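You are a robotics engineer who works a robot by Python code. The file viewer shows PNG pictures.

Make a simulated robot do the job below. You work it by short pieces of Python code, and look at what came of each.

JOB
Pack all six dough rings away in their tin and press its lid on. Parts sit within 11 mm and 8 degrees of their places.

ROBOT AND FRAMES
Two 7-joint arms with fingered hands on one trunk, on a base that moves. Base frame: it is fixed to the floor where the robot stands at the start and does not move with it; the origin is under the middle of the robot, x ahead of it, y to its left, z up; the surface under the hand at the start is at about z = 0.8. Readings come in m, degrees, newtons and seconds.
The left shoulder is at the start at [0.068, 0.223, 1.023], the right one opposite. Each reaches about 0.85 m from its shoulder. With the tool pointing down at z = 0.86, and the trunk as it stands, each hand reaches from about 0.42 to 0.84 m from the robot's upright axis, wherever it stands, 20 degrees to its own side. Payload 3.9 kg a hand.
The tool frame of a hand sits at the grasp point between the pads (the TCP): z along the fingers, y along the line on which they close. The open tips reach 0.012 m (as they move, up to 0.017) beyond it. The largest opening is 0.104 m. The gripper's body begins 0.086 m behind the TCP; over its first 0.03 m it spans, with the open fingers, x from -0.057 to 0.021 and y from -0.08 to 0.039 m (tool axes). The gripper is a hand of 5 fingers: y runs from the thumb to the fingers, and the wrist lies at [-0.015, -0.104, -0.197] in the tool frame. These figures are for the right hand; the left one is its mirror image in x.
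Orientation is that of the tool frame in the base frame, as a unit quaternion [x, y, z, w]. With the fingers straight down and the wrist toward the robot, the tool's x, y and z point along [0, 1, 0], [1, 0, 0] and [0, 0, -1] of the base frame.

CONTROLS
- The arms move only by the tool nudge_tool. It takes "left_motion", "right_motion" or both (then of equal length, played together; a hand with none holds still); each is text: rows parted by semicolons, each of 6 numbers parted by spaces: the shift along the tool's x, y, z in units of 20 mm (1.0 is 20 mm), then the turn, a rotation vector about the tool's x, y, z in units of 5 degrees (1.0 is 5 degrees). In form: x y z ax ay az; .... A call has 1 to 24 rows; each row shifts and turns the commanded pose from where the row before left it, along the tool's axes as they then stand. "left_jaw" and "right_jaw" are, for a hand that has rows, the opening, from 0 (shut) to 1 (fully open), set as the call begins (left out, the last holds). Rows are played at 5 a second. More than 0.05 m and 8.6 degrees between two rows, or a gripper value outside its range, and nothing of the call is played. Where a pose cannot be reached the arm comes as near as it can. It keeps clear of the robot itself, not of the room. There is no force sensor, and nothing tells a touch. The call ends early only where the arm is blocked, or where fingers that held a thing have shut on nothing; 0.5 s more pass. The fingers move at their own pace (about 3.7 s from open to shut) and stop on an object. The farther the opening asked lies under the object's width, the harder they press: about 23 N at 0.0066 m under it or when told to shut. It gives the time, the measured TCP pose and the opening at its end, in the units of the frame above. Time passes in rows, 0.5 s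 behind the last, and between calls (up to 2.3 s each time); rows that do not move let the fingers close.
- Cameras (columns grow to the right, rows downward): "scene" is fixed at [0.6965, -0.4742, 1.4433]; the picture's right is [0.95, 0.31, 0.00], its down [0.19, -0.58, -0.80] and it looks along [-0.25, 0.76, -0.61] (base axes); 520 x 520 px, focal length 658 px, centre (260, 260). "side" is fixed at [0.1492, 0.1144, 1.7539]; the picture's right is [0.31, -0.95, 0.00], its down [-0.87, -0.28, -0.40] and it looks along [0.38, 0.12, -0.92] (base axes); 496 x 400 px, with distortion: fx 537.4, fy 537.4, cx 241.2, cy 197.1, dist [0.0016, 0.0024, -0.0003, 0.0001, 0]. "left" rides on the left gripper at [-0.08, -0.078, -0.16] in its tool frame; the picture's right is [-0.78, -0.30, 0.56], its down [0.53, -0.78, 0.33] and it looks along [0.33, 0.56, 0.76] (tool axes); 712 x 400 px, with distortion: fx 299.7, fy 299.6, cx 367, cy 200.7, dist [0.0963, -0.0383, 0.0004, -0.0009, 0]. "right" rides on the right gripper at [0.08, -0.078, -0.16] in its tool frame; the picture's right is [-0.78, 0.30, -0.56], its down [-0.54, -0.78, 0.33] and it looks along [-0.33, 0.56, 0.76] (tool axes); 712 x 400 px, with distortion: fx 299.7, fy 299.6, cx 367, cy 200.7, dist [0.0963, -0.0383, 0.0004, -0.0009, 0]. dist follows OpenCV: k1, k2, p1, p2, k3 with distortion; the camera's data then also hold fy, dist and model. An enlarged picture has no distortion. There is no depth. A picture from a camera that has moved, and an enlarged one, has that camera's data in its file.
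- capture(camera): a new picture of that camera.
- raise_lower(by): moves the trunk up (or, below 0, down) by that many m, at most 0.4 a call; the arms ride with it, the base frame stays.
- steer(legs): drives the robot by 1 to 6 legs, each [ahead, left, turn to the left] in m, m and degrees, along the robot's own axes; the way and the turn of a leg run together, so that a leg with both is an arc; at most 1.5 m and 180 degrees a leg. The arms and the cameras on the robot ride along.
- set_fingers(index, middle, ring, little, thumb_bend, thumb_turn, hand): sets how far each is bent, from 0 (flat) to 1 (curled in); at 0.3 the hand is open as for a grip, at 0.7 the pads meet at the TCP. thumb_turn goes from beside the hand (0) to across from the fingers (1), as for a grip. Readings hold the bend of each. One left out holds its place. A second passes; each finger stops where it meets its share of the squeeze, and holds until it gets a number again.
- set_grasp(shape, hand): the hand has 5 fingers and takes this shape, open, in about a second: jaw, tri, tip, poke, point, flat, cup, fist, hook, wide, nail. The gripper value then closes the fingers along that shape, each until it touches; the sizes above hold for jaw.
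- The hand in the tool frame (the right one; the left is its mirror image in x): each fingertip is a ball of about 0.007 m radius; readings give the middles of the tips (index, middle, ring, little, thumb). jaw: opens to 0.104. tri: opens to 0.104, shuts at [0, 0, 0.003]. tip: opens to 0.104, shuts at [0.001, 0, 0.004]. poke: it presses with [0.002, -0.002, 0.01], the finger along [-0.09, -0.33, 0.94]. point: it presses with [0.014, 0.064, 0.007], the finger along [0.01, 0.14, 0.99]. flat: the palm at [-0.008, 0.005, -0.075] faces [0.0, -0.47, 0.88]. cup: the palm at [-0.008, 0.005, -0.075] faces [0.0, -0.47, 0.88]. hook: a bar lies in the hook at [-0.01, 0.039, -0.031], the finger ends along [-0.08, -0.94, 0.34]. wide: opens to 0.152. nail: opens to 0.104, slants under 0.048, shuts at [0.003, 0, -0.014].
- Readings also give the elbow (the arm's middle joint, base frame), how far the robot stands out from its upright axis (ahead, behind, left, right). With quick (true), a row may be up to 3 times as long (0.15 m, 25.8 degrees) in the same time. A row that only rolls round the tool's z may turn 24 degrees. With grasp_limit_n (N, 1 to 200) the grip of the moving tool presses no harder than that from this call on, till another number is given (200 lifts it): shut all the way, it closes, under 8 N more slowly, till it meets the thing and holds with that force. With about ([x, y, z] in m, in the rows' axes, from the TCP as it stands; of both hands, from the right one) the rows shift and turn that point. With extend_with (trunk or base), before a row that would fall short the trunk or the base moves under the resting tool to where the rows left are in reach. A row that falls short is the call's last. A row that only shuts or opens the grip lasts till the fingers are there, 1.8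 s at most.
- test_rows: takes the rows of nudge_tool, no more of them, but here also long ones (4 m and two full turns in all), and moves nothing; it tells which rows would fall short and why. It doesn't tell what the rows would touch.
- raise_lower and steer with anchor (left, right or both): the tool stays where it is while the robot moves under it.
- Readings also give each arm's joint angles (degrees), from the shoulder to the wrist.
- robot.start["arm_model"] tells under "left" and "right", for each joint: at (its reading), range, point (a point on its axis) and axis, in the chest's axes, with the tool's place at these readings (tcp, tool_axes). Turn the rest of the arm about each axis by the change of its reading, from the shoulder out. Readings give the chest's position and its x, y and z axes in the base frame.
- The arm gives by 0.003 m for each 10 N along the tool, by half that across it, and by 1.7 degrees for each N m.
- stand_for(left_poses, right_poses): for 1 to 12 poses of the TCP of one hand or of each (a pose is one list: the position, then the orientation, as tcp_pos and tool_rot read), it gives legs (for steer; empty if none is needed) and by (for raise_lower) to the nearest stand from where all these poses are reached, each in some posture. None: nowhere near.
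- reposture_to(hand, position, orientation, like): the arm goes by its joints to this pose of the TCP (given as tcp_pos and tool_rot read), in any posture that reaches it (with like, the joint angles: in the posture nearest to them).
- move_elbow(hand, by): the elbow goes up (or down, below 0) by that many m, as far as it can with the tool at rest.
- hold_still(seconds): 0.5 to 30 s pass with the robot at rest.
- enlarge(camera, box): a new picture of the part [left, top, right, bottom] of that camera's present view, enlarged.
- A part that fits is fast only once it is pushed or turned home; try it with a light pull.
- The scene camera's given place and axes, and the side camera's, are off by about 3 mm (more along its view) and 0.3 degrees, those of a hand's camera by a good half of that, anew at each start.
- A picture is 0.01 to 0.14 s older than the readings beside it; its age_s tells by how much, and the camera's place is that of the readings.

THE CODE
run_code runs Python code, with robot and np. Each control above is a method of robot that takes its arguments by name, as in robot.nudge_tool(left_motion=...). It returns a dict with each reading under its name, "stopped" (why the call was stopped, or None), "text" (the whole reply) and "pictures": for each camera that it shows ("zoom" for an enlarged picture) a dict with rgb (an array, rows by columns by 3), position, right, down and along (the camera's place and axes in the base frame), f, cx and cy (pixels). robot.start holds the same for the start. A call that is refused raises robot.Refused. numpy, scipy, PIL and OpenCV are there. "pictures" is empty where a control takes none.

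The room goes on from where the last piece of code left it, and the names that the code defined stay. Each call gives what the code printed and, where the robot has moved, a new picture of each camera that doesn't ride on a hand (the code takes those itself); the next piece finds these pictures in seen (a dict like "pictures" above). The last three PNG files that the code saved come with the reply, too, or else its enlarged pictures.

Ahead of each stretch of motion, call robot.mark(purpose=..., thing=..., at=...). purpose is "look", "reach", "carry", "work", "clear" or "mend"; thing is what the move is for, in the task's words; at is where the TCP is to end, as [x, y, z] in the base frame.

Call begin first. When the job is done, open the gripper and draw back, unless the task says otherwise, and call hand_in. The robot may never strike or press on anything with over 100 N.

Request:
begin()

```text
The code runs in /workdir/runs/start0.
time_s: 0.0
left_tcp_pos: [0.3561, 0.364, 1.0825]
left_tool_rot: [0.707, 0.707, -0.001, 0.0]
left_opening: 0.1034
left_shape: jaw
left_bend: [0.3, 0.3, 0.3, 0.3, 0.3, 0.97]
left_fingertips: [[-0.0061, 0.0581, 0.0031], [0.0108, 0.0588, 0.0032], [0.0277, 0.0598, 0.0001], [0.0418, 0.0573, -0.0189], [0.0004, -0.0589, 0.0012]]
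left_joint angles: [34.1, 106.0, 24.4, 119.7, 107.9, -90.1, 35.1]
left_elbow: [0.0477, 0.5353, 1.1224]
right_tcp_pos: [0.4346, 0.0392, 1.0734]
right_tool_rot: [0.708, 0.706, -0.001, 0.001]
right_opening: 0.1038
right_shape: jaw
right_bend: [0.3, 0.3, 0.3, 0.3, 0.3, 0.97]
right_fingertips: [[0.0058, 0.0585, 0.0033], [-0.0108, 0.0597, 0.0038], [-0.0281, 0.059, -0.0001], [-0.0432, 0.0573, -0.0191], [0.0, -0.0587, 0.0021]]
right_joint angles: [128.9, 10.9, -71.7, 100.2, -96.9, 107.7, -93.3]
right_elbow: [0.3545, -0.2675, 1.1782]
trunk travel left (down, up): [-0.151, 0.24]
robot x, y, heading: [-0.0001, -0.0008, 0.2]
stands out: [0.512, 0.432, 0.613, 0.325]
chest position: [0.0298, 0.0024, 1.0318]
chest axes: [[0.9788, -0.0004, -0.2047], [0.0, 1.0, -0.0019], [0.2047, 0.0019, 0.9788]]
at 0 s; pictures: scene, side
```

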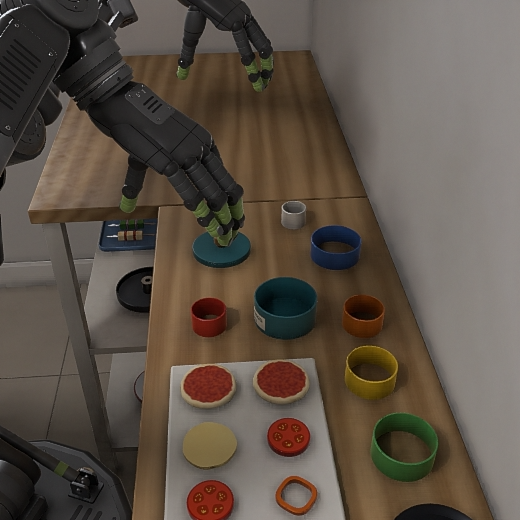

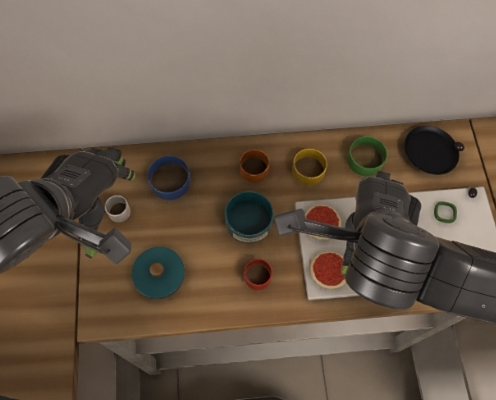

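```python
import numpy as np
from PIL import Image
st = robot.start
for k,v in st.items():
    if k not in ('pictures','text'): print(k, v)
for c,p in st['pictures'].items():
    print(c, {k:v for k,v in p.items() if k!='rgb'})
r = robot.enlarge(camera='scene', box=[170,180,460,470])
print({k:v for k,v in r['pictures']['zoom'].items() if k!='rgb'}, r['pictures']['zoom']['rgb'].shape)
Image.fromarray(r['pictures']['zoom']['rgb']).save('z1.png')
r2 = robot.enlarge(camera='side', box=[90,110,400,320])
print({k:v for k,v in r2['pictures']['zoom'].items() if k!='rgb'}, r2['pictures']['zoom']['rgb'].shape)
Image.fromarray(r2['pictures']['zoom']['rgb']).save('z2.png')
```

```text
stopped None
time_s 0.0
left_tcp_pos [0.3561, 0.364, 1.0825]
left_tool_rot [0.707, 0.707, -0.001, 0.0]
left_opening 0.1034
left_shape jaw
left_bend [0.3, 0.3, 0.3, 0.3, 0.3, 0.97]
left_fingertips [[-0.0061, 0.0581, 0.0031], [0.0108, 0.0588, 0.0032], [0.0277, 0.0598, 0.0001], [0.0418, 0.0573, -0.0189], [0.0004, -0.0589, 0.0012]]
left_joint angles [34.1, 106.0, 24.4, 119.7, 107.9, -90.1, 35.1]
left_elbow [0.0477, 0.5353, 1.1224]
right_tcp_pos [0.4346, 0.0392, 1.0734]
right_tool_rot [0.708, 0.706, -0.001, 0.001]
right_opening 0.1038
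right_shape jaw
right_bend [0.3, 0.3, 0.3, 0.3, 0.3, 0.97]
right_fingertips [[0.0058, 0.0585, 0.0033], [-0.0108, 0.0597, 0.0038], [-0.0281, 0.059, -0.0001], [-0.0432, 0.0573, -0.0191], [0.0, -0.0587, 0.0021]]
right_joint angles [128.9, 10.9, -71.7, 100.2, -96.9, 107.7, -93.3]
right_elbow [0.3545, -0.2675, 1.1782]
trunk travel left (down, up) [-0.151, 0.24]
robot x, y, heading [-0.0001, -0.0008, 0.2]
stands out [0.512, 0.432, 0.613, 0.325]
chest position [0.0298, 0.0024, 1.0318]
chest axes [[0.9788, -0.0004, -0.2047], [0.0, 1.0, -0.0019], [0.2047, 0.0019, 0.9788]]
arm_model {'left': {'at': [34.11, 106.04, 24.44, 119.75, 107.95, -90.11, 35.15], 'range': [[-66.0, 170.0], [-23.0, 147.0], [-147.0, 147.0], [2.0, 144.0], [-164.0, 164.0], [-115.0, 115.0], [-172.0, 172.0]], 'point': [[0.0388, 0.1516, 0.0007], [0.0387, 0.2211, 0.0009], [0.0234, 0.3155, 0.0235], [-0.0016, 0.5335, 0.0932], [0.0529, 0.4931, 0.165], [0.1634, 0.3745, 0.2915], [0.2048, 0.3746, 0.2553]], 'axis': [[0.0004, -1.0, -0.0019], [0.8274, -0.0007, 0.5616], [0.1556, -0.9606, -0.2305], [0.8336, 0.2529, -0.4911], [-0.5374, 0.577, -0.615], [-0.3785, -0.8167, -0.4355], [-0.7525, -0.0024, 0.6585]], 'slides': [False, False, False, False, False, False, False], 'tcp': [0.306, 0.3601, 0.1198], 'tool_axes': [[-0.0007, 1.0, 0.0028], [0.9788, 0.0001, 0.2047], [0.2047, 0.0029, -0.9788]]}, 'right': {'at': [128.95, 10.89, -71.66, 100.18, -96.91, 107.72, -93.25], 'range': [[-66.0, 170.0], [-23.0, 147.0], [-147.0, 147.0], [2.0, 144.0], [-164.0, 164.0], [-115.0, 115.0], [-172.0, 172.0]], 'point': [[0.0389, -0.1555, 0.0002], [0.0389, -0.225, 0.0], [0.1139, -0.2437, 0.0607], [0.2877, -0.2686, 0.2096], [0.2839, -0.1771, 0.2467], [0.2442, 0.0184, 0.2969], [0.2855, 0.0185, 0.2607]], 'axis': [[0.0004, -1.0, -0.0019], [0.6294, 0.0017, -0.777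], [0.7631, -0.1898, 0.6177], [-0.6435, -0.3106, 0.6996], [-0.193, 0.9503, 0.2443], [-0.6578, 0.0594, -0.7508], [0.7522, 0.002, -0.6589]], 'slides': [False, False, False, False, False, False, False], 'tcp': [0.3867, 0.0339, 0.1252], 'tool_axes': [[0.0003, 1.0, 0.0033], [0.9789, -0.001, 0.2042], [0.2042, 0.0032, -0.9789]]}}
scene {'position': array([ 0.6965, -0.4742,  1.4433]), 'right': array([0.9495, 0.3138, 0.    ]), 'down': array([ 0.1902, -0.5754, -0.7954]), 'along': array([-0.2496,  0.7552, -0.6061]), 'f': 657.7, 'cx': 260.0, 'cy': 260.0, 'age_s': 0.049}
right {'position': array([0.3578, 0.1185, 1.2323]), 'right': array([ 0.2956, -0.7768,  0.5562]), 'down': array([-0.7777, -0.5337, -0.3321]), 'along': array([ 0.5548, -0.3343, -0.7619]), 'f': 299.7, 'cx': 367.0, 'cy': 200.7, 'fy': 299.6, 'dist': array([ 0.0963, -0.0383,  0.0004, -0.0009,  0.    ]), 'model': 'radial', 'age_s': 0.028}
left {'position': array([0.2763, 0.2843, 1.2431]), 'right': array([-0.297 , -0.7761, -0.5564]), 'down': array([-0.777 ,  0.535 , -0.3316]), 'along': array([ 0.555 ,  0.334 , -0.7618]), 'f': 299.7, 'cx': 367.0, 'cy': 200.7, 'fy': 299.6, 'dist': array([ 0.0963, -0.0383,  0.0004, -0.0009,  0.    ]), 'model': 'radial', 'age_s': 0.05}
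side {'position': array([0.1492, 0.1144, 1.7539]), 'right': array([ 0.3068, -0.9518,  0.    ]), 'down': array([-0.872 , -0.2811, -0.4007]), 'along': array([ 0.3813,  0.1229, -0.9162]), 'f': 537.4, 'cx': 241.2, 'cy': 197.1, 'fy': 537.4, 'dist': array([ 0.0016,  0.0024, -0.0003,  0.0001,  0.    ]), 'model': 'radial', 'age_s': 0.032}
{'position': array([ 0.6965, -0.4742,  1.4433]), 'right': array([0.9495, 0.3138, 0.    ]), 'down': array([ 0.1902, -0.5754, -0.7954]), 'along': array([-0.2496,  0.7552, -0.6061]), 'f': 1179.3, 'cx': 161.4, 'cy': 143.4, 'age_s': 0.049} (520, 520, 3)
{'position': array([0.1492, 0.1144, 1.7539]), 'right': array([ 0.3068, -0.9518,  0.    ]), 'down': array([-0.872 , -0.2811, -0.4007]), 'along': array([ 0.3813,  0.1229, -0.9162]), 'f': 859.9, 'cx': 241.8, 'cy': 168.3, 'age_s': 0.032} (394, 496, 3)
at 0 s; pictures: z1.png, z2.png
```

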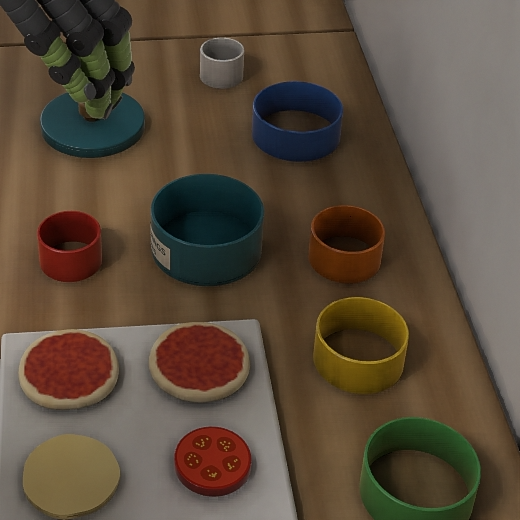

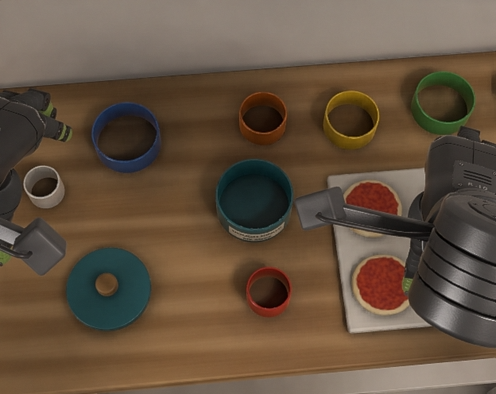

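```python
for c in ('left','right'):
    p = robot.capture(camera=c)['pictures'][c]
    Image.fromarray(p['rgb']).resize((1424,800),Image.LANCZOS).save(f'{c}.png')
r = robot.enlarge(camera='scene', box=[240,262,330,352])
Image.fromarray(r['pictures']['zoom']['rgb']).save('z1.png')
```

```text
at 0 s; pictures: left.png, right.png, z1.png
```

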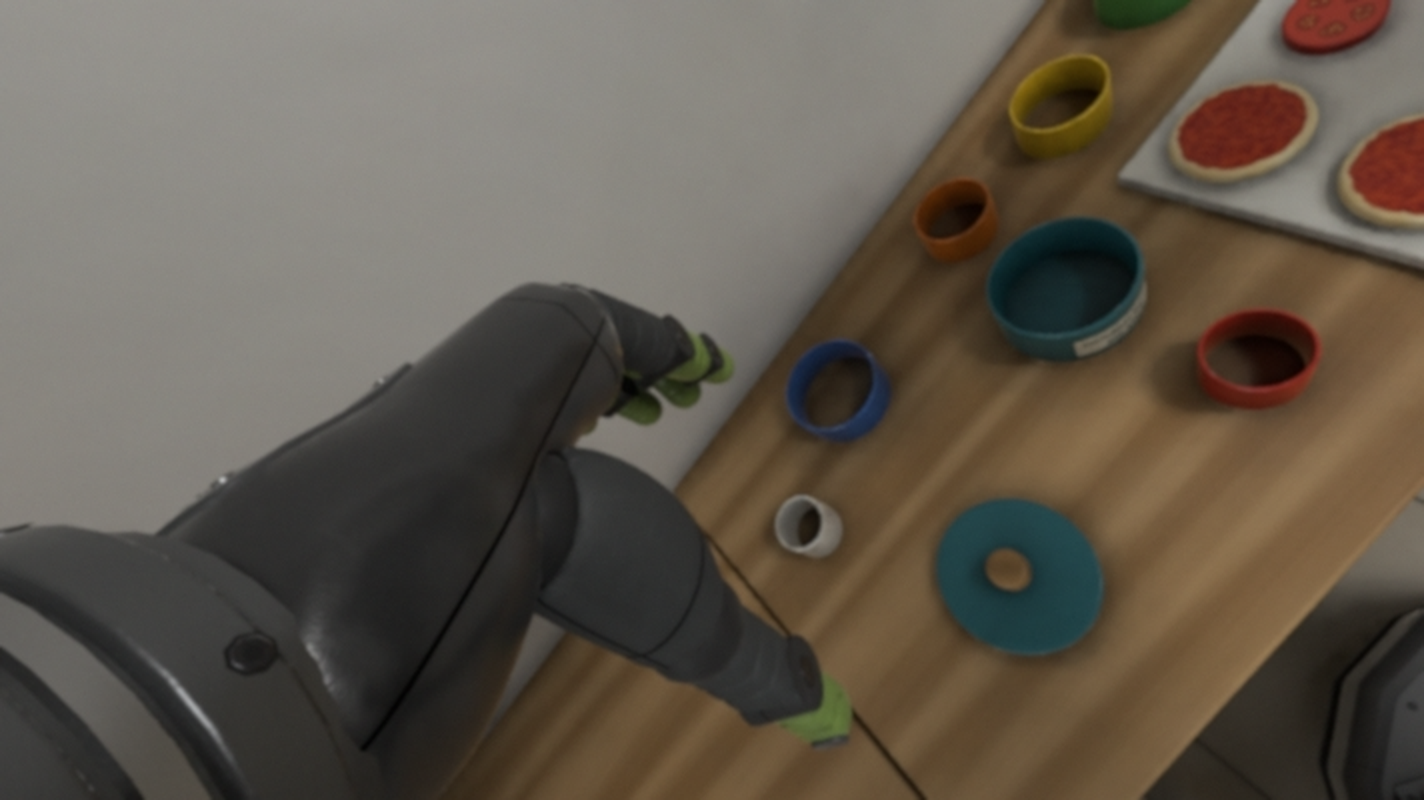

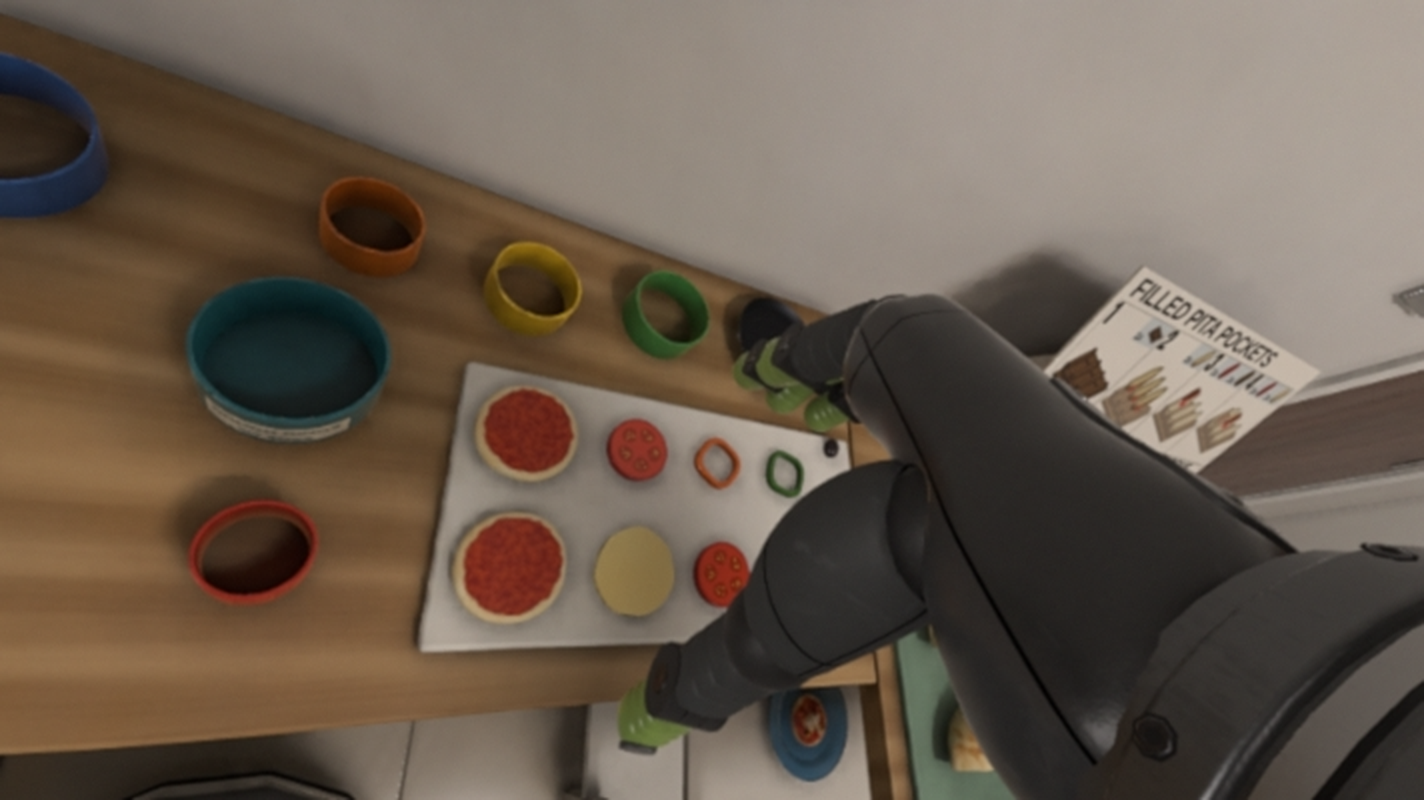

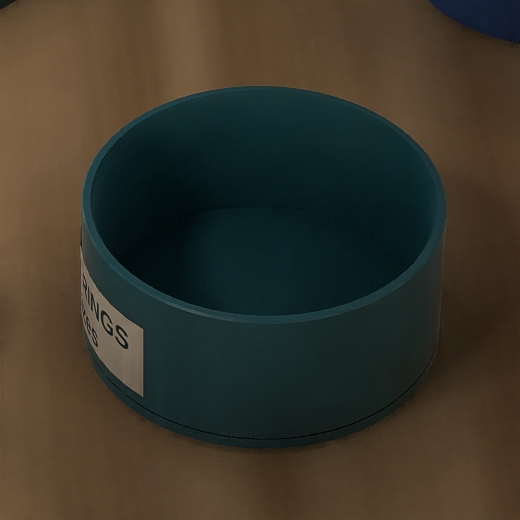

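```python
import cv2, pickle
from scipy.spatial.transform import Rotation as Rot
def proj(p, P):
    P=np.atleast_2d(np.asarray(P,float)); d=P-np.array(p['position'])
    z=d@np.array(p['along']); x=d@np.array(p['right'])/z; y=d@np.array(p['down'])/z
    if 'dist' in p and p['dist'] is not None:
        k1,k2,p1,p2,k3=p['dist']; r2=x*x+y*y; s=1+k1*r2+k2*r2*r2+k3*r2**3
        x,y = x*s+2*p1*x*y+p2*(r2+2*x*x), y*s+p1*(r2+2*y*y)+2*p2*x*y
    return np.stack([p['f']*x+p['cx'], p.get('fy',p['f'])*y+p['cy']],1)
def ray(p,u,v):
    x=(u-p['cx'])/p['f']; y=(v-p['cy'])/p.get('fy',p['f'])
    if 'dist' in p and p['dist'] is not None:
        q=cv2.undistortPoints(np.array([[[x,y]]],float),np.eye(3),np.array(p['dist'],float)); x,y=q[0,0]
    d=x*np.array(p['right'])+y*np.array(p['down'])+np.array(p['along'])
    return d/np.linalg.norm(d)
def onz(p,u,v,z):
    d=ray(p,u,v); o=np.array(p['position']); return o+d*(z-o[2])/d[2]
def tri(obs):
    A=np.zeros((3,3)); b=np.zeros(3)
    for p,u,v in obs:
        d=ray(p,u,v); M=np.eye(3)-np.outer(d,d); A+=M; b+=M@np.array(p['position'])
    X=np.linalg.solve(A,b)
    return X,[np.round(proj(p,X)[0]-[u,v],1) for p,u,v in obs]
P0=robot.start['pictures']
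px={'white':((293.5,207),(116,206)),'blue':((336,238.5),(168,174.5)),'tin':((285.5,297.5),(248.5,212)),'red':((209,309),(257.5,272.5)),'orange':((364,308),(254.5,163)),'yellow':((372,364),(310.5,163.5)),'green':((405,437.5),(368.5,153))}
est={}
for k,(a,b) in px.items():
    X,e=tri([(P0['scene'],*a),(P0['side'],*b)]); est[k]=X; print(k,X.round(4),e)
est['lid']=onz(P0['side'],158,273,0.81); print(est['lid'])
def zoom(cam,X,half,pic=None):
    p = pic if pic is not None else robot.capture(camera=cam)['pictures'][cam]
    H,W=p['rgb'].shape[:2]
    u,v=proj(p,X)[0]; dist=(np.array(X)-p['position'])@np.array(p['along'])
    h=half*p['f']/dist; w=h*W/H
    h=min(h,H/2); w=min(w,W/2)
    u=np.clip(u,w,W-w); v=np.clip(v,h,H-h)
    box=[int(round(u-w)),int(round(v-h)),int(round(u+w)),int(round(v+h))]
    return robot.enlarge(camera=cam,box=box)['pictures']['zoom']
Z={}
for k,X in est.items():
    for c in ('scene','side','left','right'):
        u,v=proj(P0[c],X)[0]; H,W=P0[c]['rgb'].shape[:2]
        if 0<u<W and 0<v<H:
            Z[k,c]=zoom(c,X-[0,0,0.015],0.072 if c in('scene','side') else 0.085,P0[c])
def sheet(ims,n,name):
    h=max(i.shape[0] for i in ims); w=max(i.shape[1] for i in ims)
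    rows=(len(ims)+n-1)//n
    S=np.zeros((rows*h,n*w,3),np.uint8)
    for j,i in enumerate(ims):
        S[(j//n)*h:(j//n)*h+i.shape[0],(j%n)*w:(j%n)*w+i.shape[1]]=i
    Image.fromarray(S).save(name)
sheet([Z[k,'scene']['rgb'] for k in est],4,'a.png')
sheet([Z[k,'side']['rgb'] for k in est],4,'b.png')
print(list(Z.keys()))
```

```text
white [0.4482 0.4579 0.8242] [array([-0.8,  0.5]), array([-0.2, -0.8])]
blue [0.5396 0.3886 0.8243] [array([-0.9,  0.5]), array([-0.2, -0.8])]
tin [0.5076 0.2155 0.8323] [array([ 0.5, -0.2]), array([0.1, 0.4])]
red [0.4072 0.1674 0.822 ] [array([-0.7,  0.3]), array([-0.2, -0.5])]
orange [0.6154 0.2378 0.8221] [array([-1. ,  0.6]), array([-0.2, -0.7])]
yellow [0.6468 0.1334 0.8228] [array([-0.6,  0.4]), array([-0.1, -0.4])]
green [0.7042 0.031  0.8226] [array([-0.7,  0.4]), array([-0.1, -0.4])]
[0.35356677 0.33811108 0.81      ]
[('white', 'scene'), ('white', 'side'), ('white', 'left'), ('blue', 'scene'), ('blue', 'side'), ('blue', 'left'), ('tin', 'scene'), ('tin', 'side'), ('tin', 'left'), ('tin', 'right'), ('red', 'scene'), ('red', 'side'), ('red', 'left'), ('red', 'right'), ('orange', 'scene'), ('orange', 'side'), ('orange', 'left'), ('orange', 'right'), ('yellow', 'scene'), ('yellow', 'side'), ('yellow', 'left'), ('yellow', 'right'), ('green', 'scene'), ('green', 'side'), ('green', 'right'), ('lid', 'scene'), ('lid', 'side'), ('lid', 'left')]
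at 0 s; pictures: b.png
```

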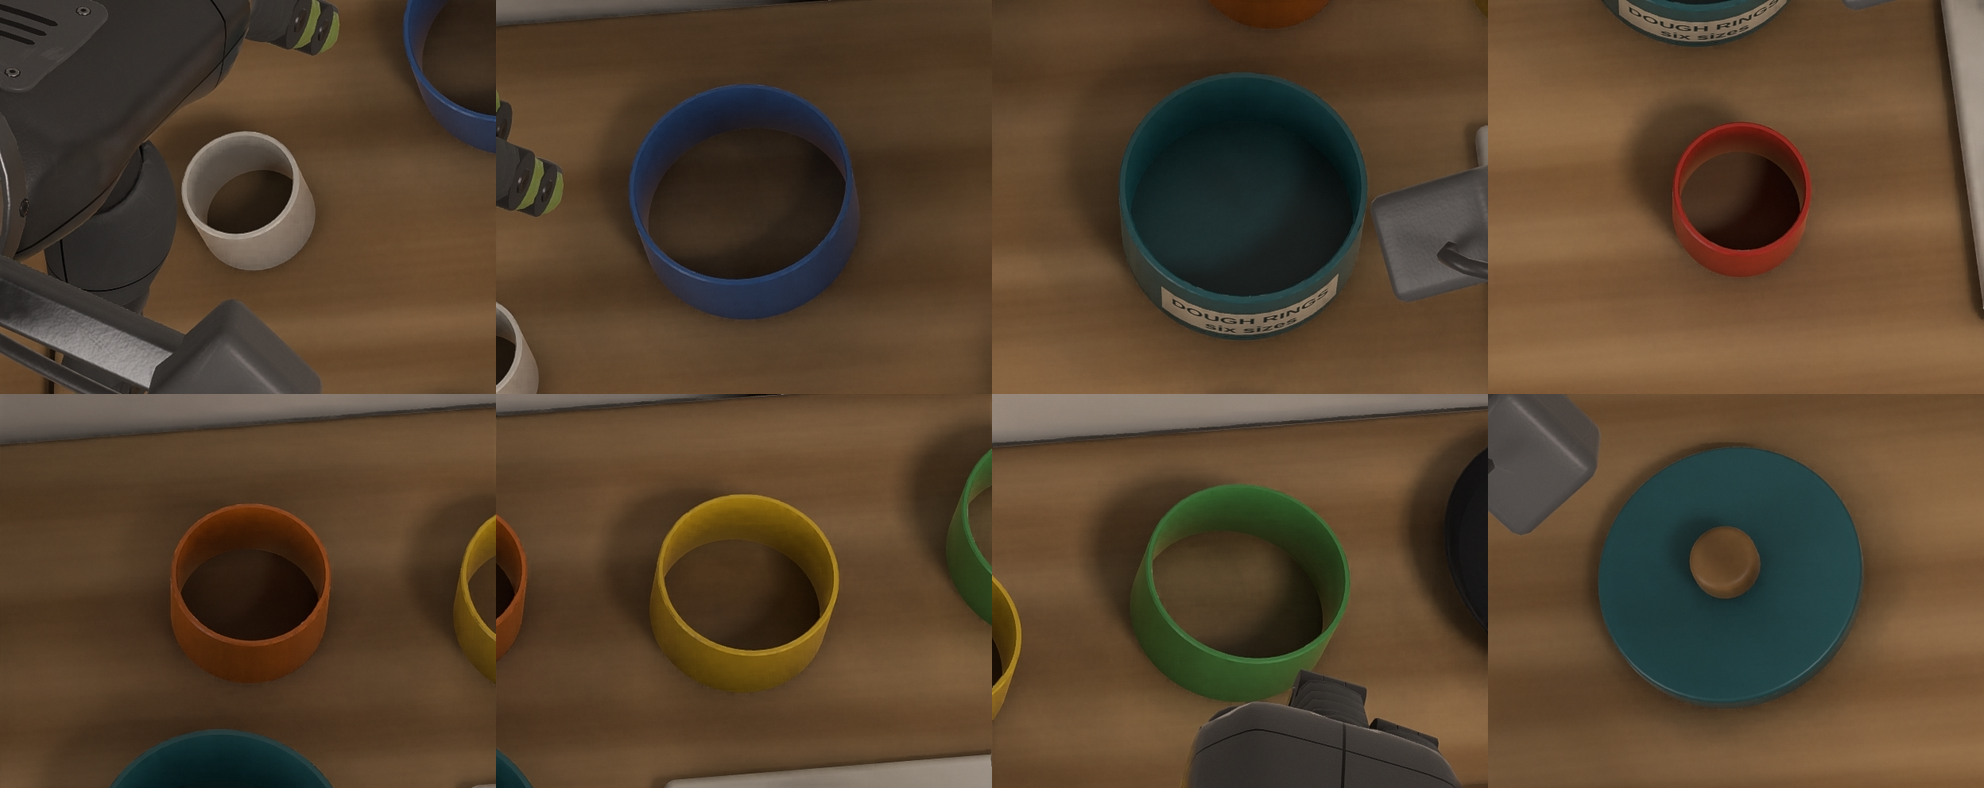

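View /workdir/runs/start0/a.png

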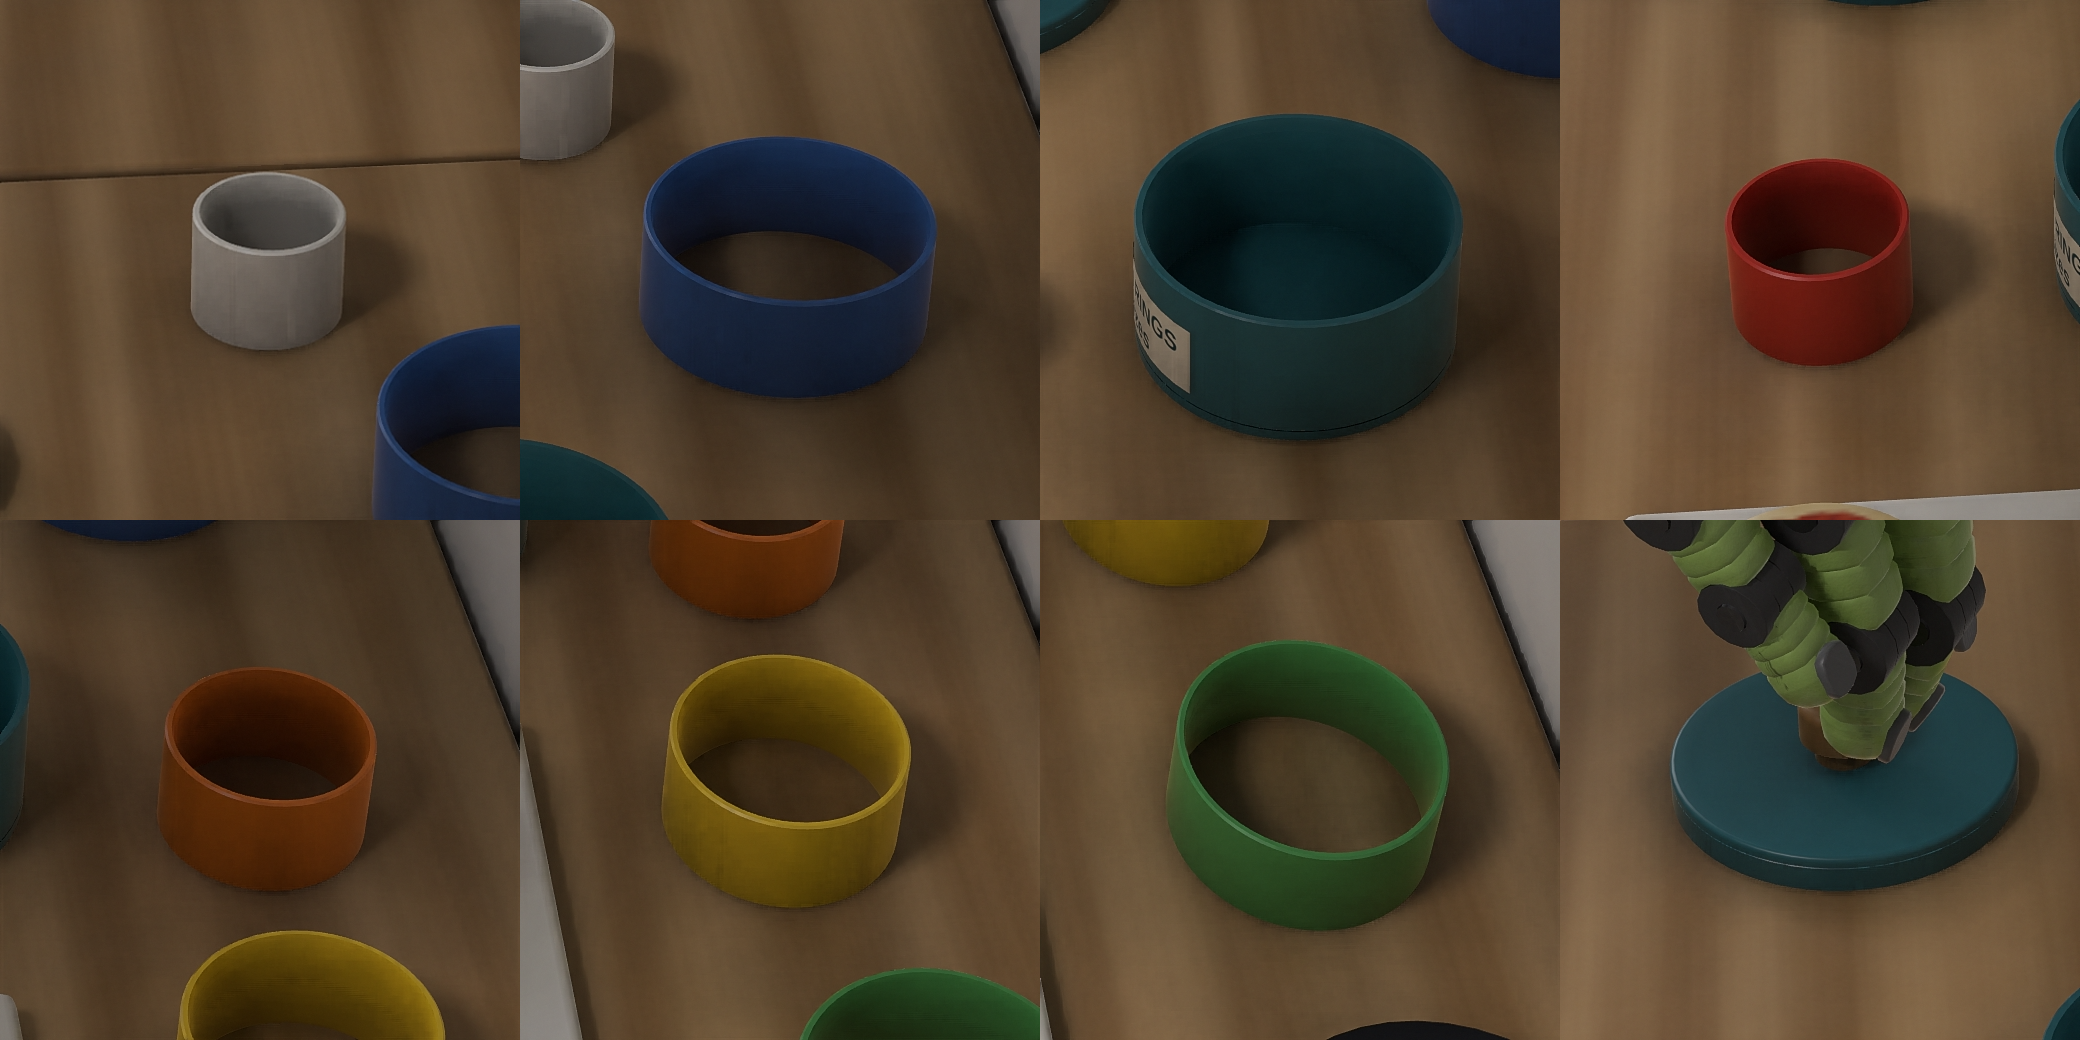

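```python
sheet([Z[k,'left']['rgb'][:,106:606] for k in est if (k,'left') in Z],4,'c.png')
sheet([Z[k,'right']['rgb'][:,106:606] for k in est if (k,'right') in Z],3,'d.png')
```

```text
at 0 s; pictures: c.png, d.png
```

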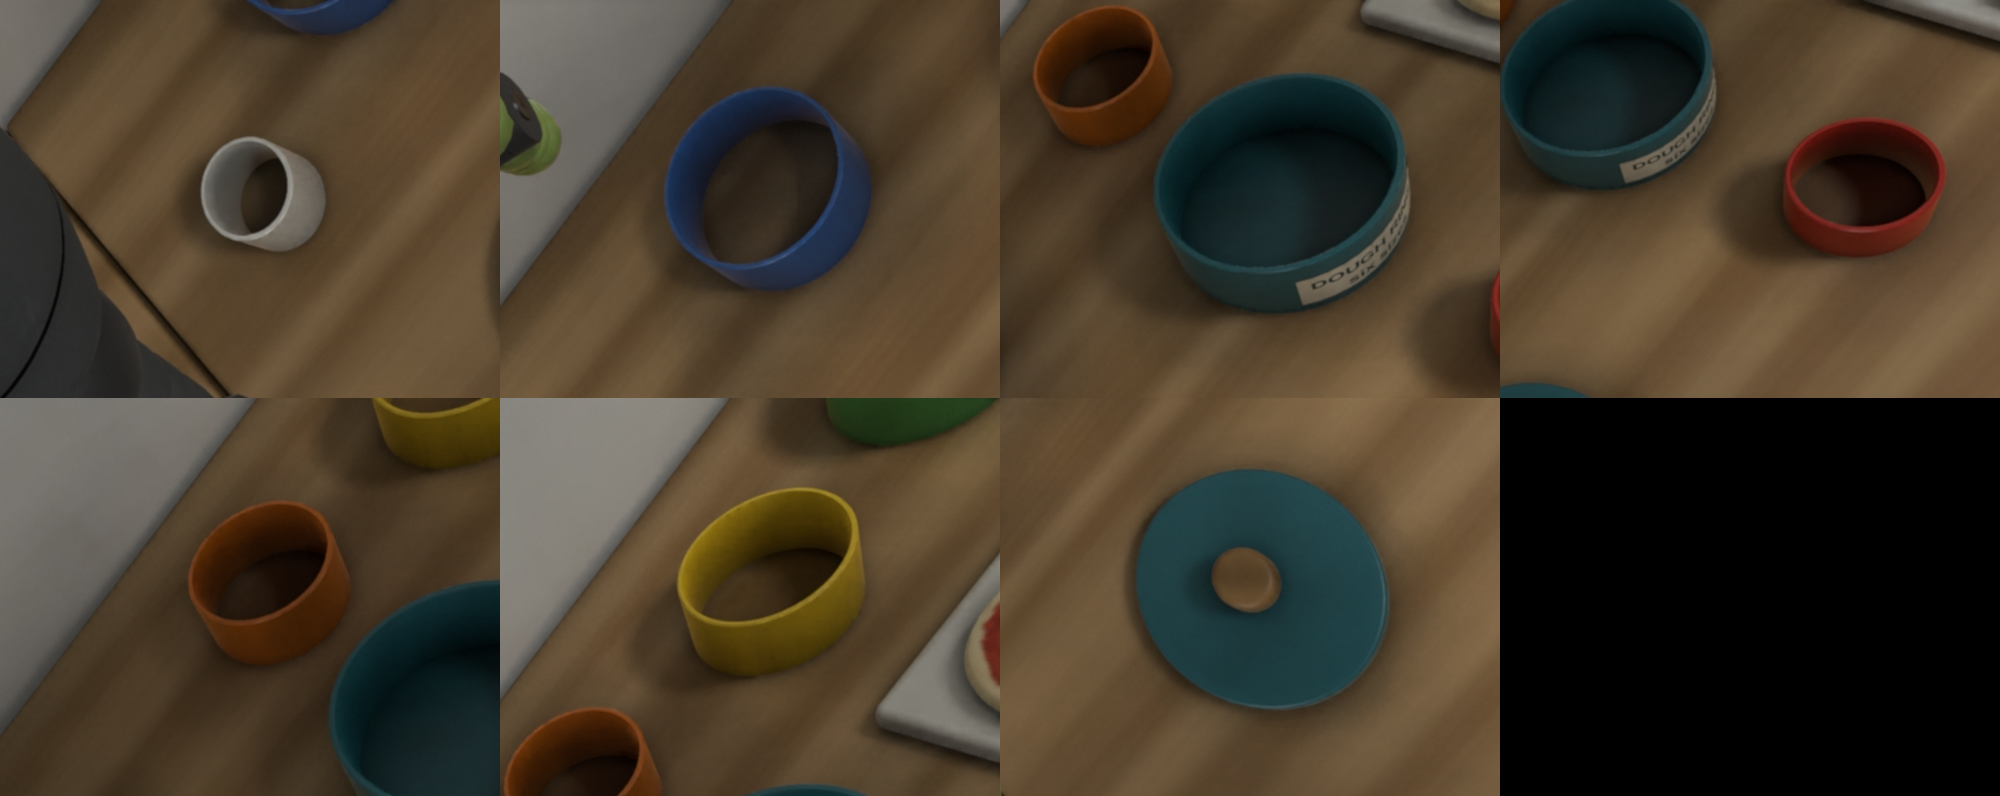

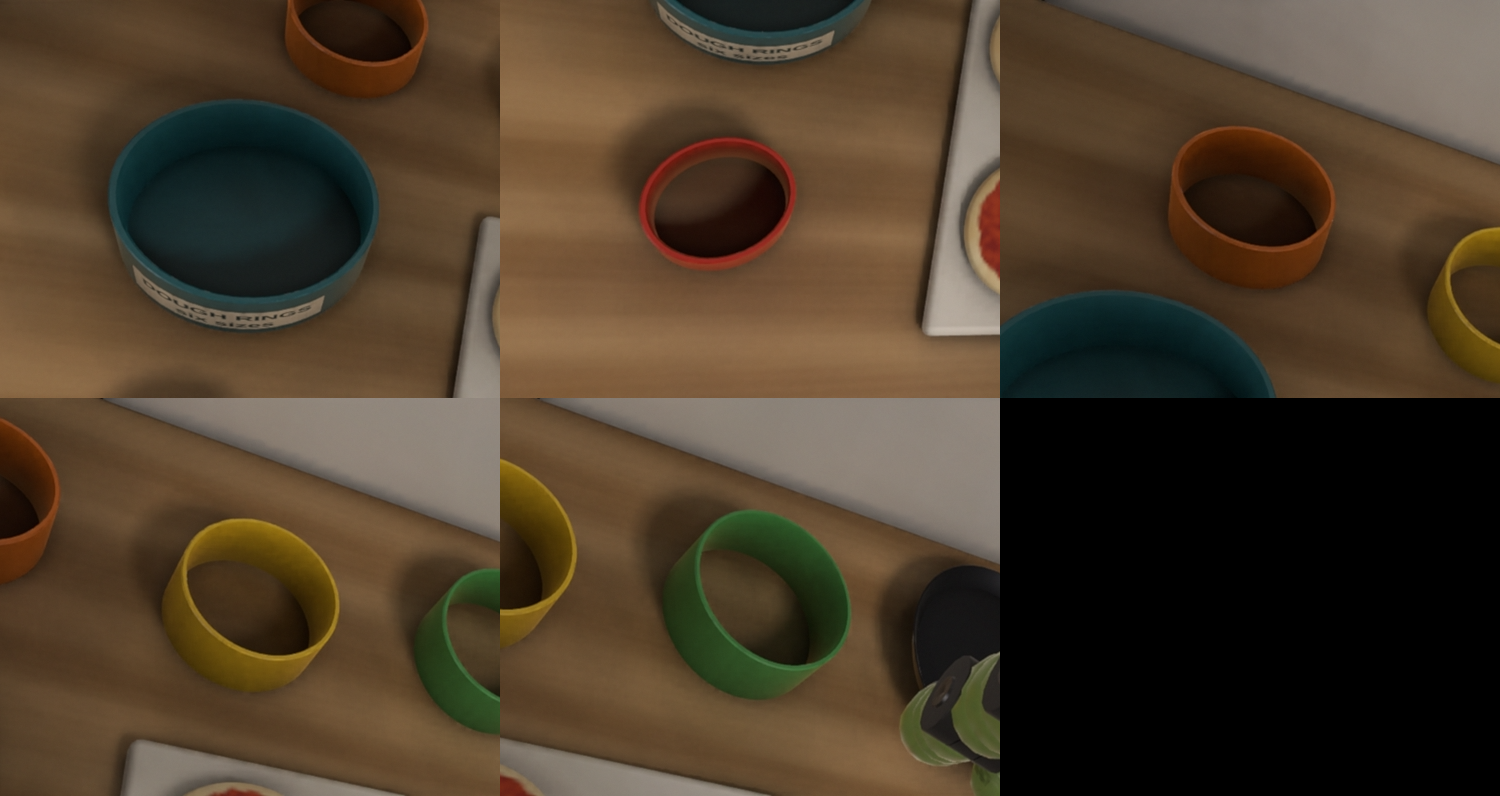

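```python
from scipy.optimize import least_squares
from scipy import ndimage as ndi
def cmask(rgb,k):
    f=cv2.GaussianBlur(rgb,(0,0),0.8).astype(float); R,G,B=f[...,0],f[...,1],f[...,2]; S=R+G+B+1e-3
    if k=='blue': m=(B>R*1.15)&(B>G*1.22)
    elif k in('tin','lid'): m=(G>R*1.08)&(B>R*0.95)&(B<G*1.45)&(B>G*0.78)
    elif k=='green': m=(G>R*1.08)&(B<G*0.75)
    elif k=='red': m=(G<R*0.48)&(B>G*0.5)
    elif k=='orange': m=(G<R*0.60)&(B<R*0.27)&(G>R*0.25)
    elif k=='yellow': m=(G>R*0.66)&(B<R*0.30)&(G<R*1.0)
    elif k=='white': m=(B>R*0.70)&(S>130)&(B<R*1.1)
    return m
def sil(p,k,X):
    m=cmask(p['rgb'],k); m=ndi.binary_opening(m,iterations=1)
    lab,n=ndi.label(m); u,v=proj(p,X)[0]
    best=None
    for i in range(1,n+1):
        ys,xs=np.nonzero(lab==i)
        if len(xs)<600: continue
        d=np.hypot((xs.min()+xs.max())/2-u,(ys.min()+ys.max())/2-v)
        if best is None or d<best[0]: best=(d,xs,ys)
    pts=np.stack([best[1],best[2]],1).astype(np.int32)
    return cv2.convexHull(pts)[:,0,:].astype(float)
ang=np.linspace(0,2*np.pi,36,endpoint=False); DIRS=np.stack([np.cos(ang),np.sin(ang)],1)
th=np.linspace(0,2*np.pi,180,endpoint=False)
def circ(x,y,z,r): return np.stack([x+r*np.cos(th),y+r*np.sin(th),z+0*th],1)
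HS={}
ims=[]
for (k,c),p in Z.items():
    if (k,c) in (('lid','scene'),): continue
    h=sil(p,k,est[k]-[0,0,0.012]); HS[k,c]=((h+0.5)@DIRS.T).max(0)+0.4
    im=p['rgb'].copy(); cv2.polylines(im,[h.astype(np.int32)],True,(255,255,255),1)
    H,W=im.shape[:2]; ims.append(im[H//2-190:H//2+190,W//2-190:W//2+190])
sheet(ims,7,'a.png')
```

```text
at 0 s; pictures: none, as the robot has not moved
```

View /workdir/runs/start0/a.png

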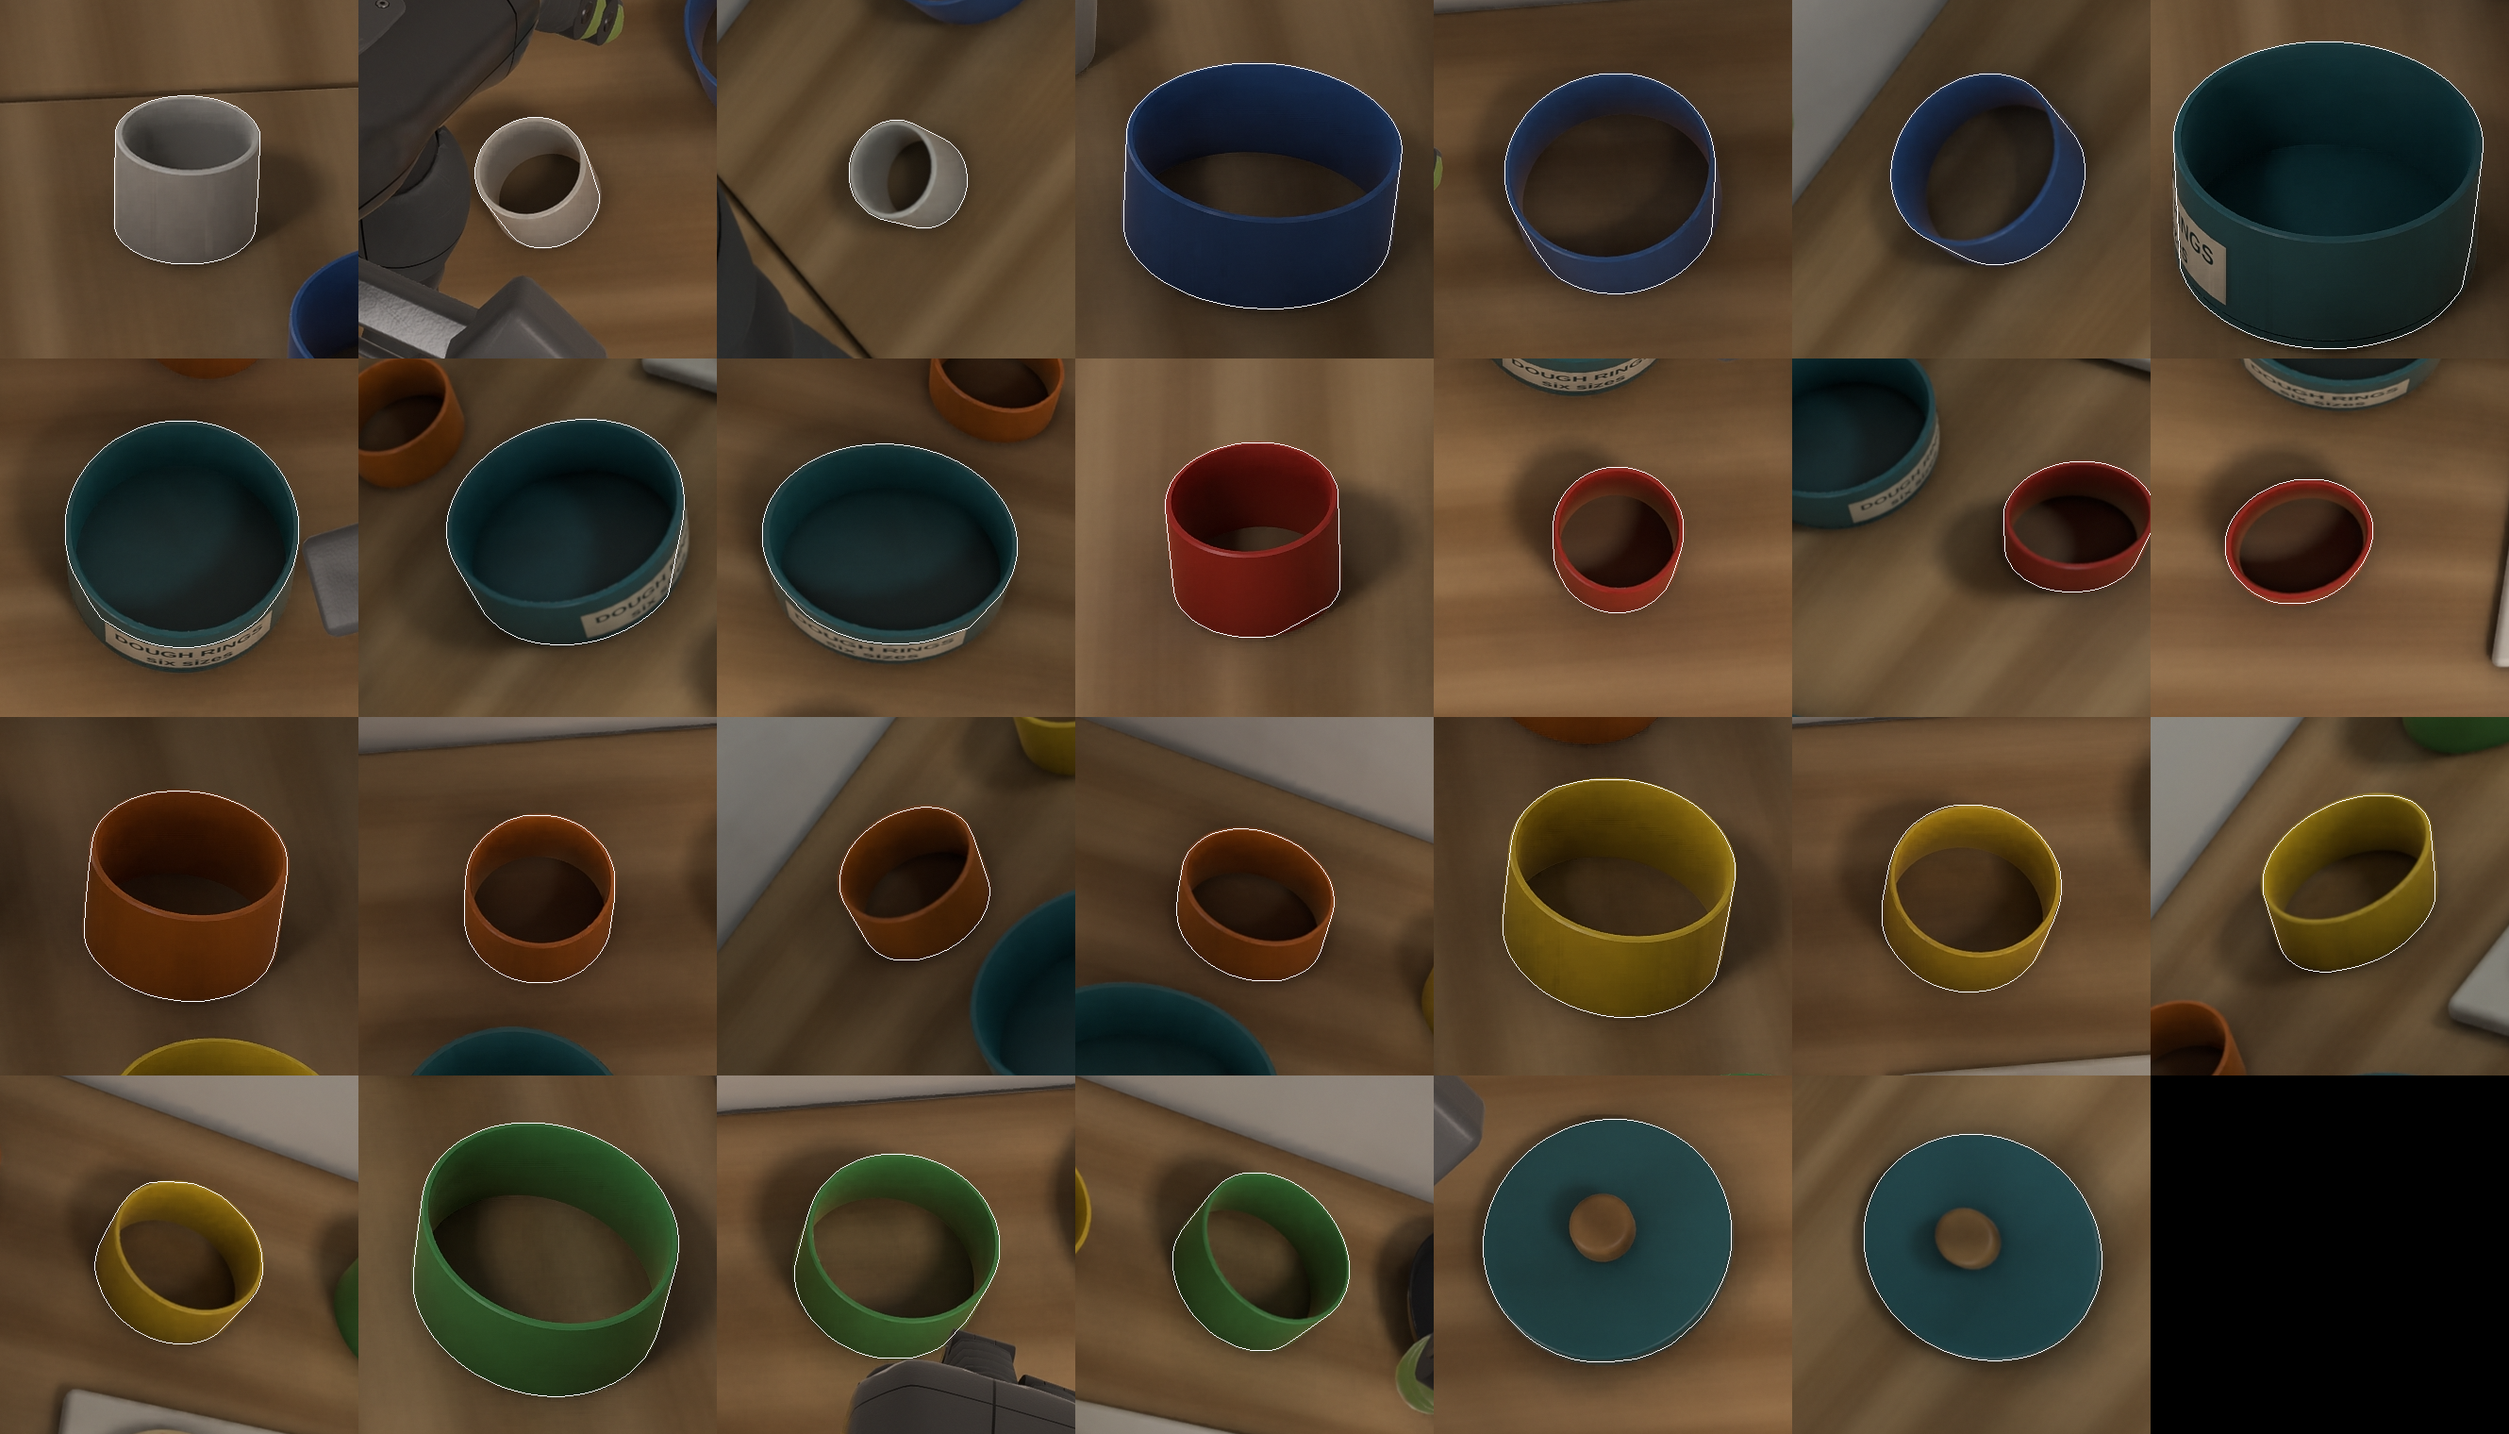

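```python
names=['white','red','orange','yellow','green','blue','tin','lid']; cams=['scene','side','left','right']
def corr(p,e):
    q=dict(p); A=np.stack([p['right'],p['down'],p['along']],1)
    U,_,Vt=np.linalg.svd(A); A=U@Vt
    q['position']=np.array(p['position'])+A@e[:3]
    A2=A@Rot.from_rotvec(e[3:6]).as_matrix()
    q['right'],q['down'],q['along']=A2.T
    return q
def supp(p,x,y,z0,z1,r):
    uv=proj(p,np.vstack([circ(x,y,z0,r),circ(x,y,z1,r)])); return (uv@DIRS.T).max(0)
WT={kc:np.ones(36) for kc in HS}
deg=np.degrees(ang)
WT['tin','side'][(deg>5)&(deg<175)]=0; WT['tin','right'][(deg>5)&(deg<175)]=0; WT['tin','left'][(deg<100)|(deg>335)]=0; WT['tin','scene'][(deg>140)&(deg<185)]=0
WT['red','scene'][(deg>15)&(deg<90)]=0
WT['lid','side'][(deg>0)&(deg<150)]=0.1
def unpack(v):
    zt,h,ht,hl=v[:4]; O={k:v[4+3*i:7+3*i] for i,k in enumerate(names)}; E={c:v[28+6*i:34+6*i] for i,c in enumerate(cams)}
    return zt,h,ht,hl,O,E
def res(v):
    zt,h,ht,hl,O,E=unpack(v); out=[]
    for (k,c),s in HS.items():
        hh=ht if k=='tin' else hl if k=='lid' else h
        r=(supp(corr(Z[k,c],E[c]),O[k][0],O[k][1],zt,zt+hh,O[k][2])-s)*WT[k,c]
        out.append(r/2.0)
    for c in cams:
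        s=1 if c in('scene','side') else 0.6
        out.append(E[c][:3]/(np.array([0.002,0.002,0.004])*s)); out.append(E[c][3:]/np.radians(0.22*s))
    return np.concatenate(out)
v0=np.r_[0.79,0.034,0.043,0.012,np.concatenate([[est[k][0],est[k][1],0.03] for k in names]),np.zeros(24)]
sol=least_squares(res,v0,x_scale=0.001)
zt,h,ht,hl,O,E=unpack(sol.x)
cov=np.linalg.inv(sol.jac.T@sol.jac); sd=np.sqrt(np.diag(cov))
print(zt,h,ht,hl,sd[:7])
for k in names: print(k,O[k][:2].round(4),'D',round(2000*O[k][2],1))
for c in cams: print(c,(E[c][:3]*1000).round(1),np.degrees(E[c][3:]).round(2))
r=res(sol.x)[:36*len(HS)].reshape(-1,36)*2
for kc,rr in zip(HS,r): print(kc,rr.mean().round(2),rr.std().round(2),end='; ')
```

```text
0.7965059869245125 0.031343981410030045 0.04204674478575313 0.008814321326308529 [0.00205594 0.00022277 0.00037296 0.00237662 0.00126403 0.00154563
 0.00011398]
white [0.4478 0.4516] D 42.2
red [0.4065 0.1613] D 49.5
orange [0.6133 0.232 ] D 56.9
yellow [0.6444 0.1289] D 65.0
green [0.7018 0.0267] D 72.4
blue [0.5386 0.3817] D 79.7
tin [0.5048 0.2093] D 88.5
lid [0.3578 0.3364] D 95.7
scene [-1.1  0.2  1.6] [ 0.01 -0.15  0.03]
side [2.1 0.4 0. ] [-0.    0.13  0.09]
left [-0.5  0.8  1.8] [ 0.1   0.04 -0.11]
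right [ 0.6 -0.5 -0.2] [ 0.11 -0.02  0.06]
('white', 'scene') -0.01 0.28; ('white', 'side') 0.58 0.86; ('white', 'left') -0.7 0.41; ('blue', 'scene') -0.25 0.51; ('blue', 'side') 0.47 1.63; ('blue', 'left') -0.27 0.8; ('tin', 'scene') 0.54 1.25; ('tin', 'side') -0.17 0.29; ('tin', 'left') -0.28 0.49; ('tin', 'right') -0.13 0.29; ('red', 'scene') 0.11 0.44; ('red', 'side') -0.14 0.54; ('red', 'left') 0.06 0.56; ('red', 'right') -0.0 0.59; ('orange', 'scene') 0.29 0.72; ('orange', 'side') -0.25 0.58; ('orange', 'left') 0.08 0.65; ('orange', 'right') -0.2 0.57; ('yellow', 'scene') 0.34 0.79; ('yellow', 'side') -0.4 0.69; ('yellow', 'left') 0.3 0.9; ('yellow', 'right') -0.27 0.74; ('green', 'scene') -0.33 0.72; ('green', 'side') 0.29 0.85; ('green', 'right') 0.13 0.65; ('lid', 'side') 0.25 0.29; ('lid', 'left') -0.21 0.36;
at 0 s; pictures: none, as the robot has not moved
```

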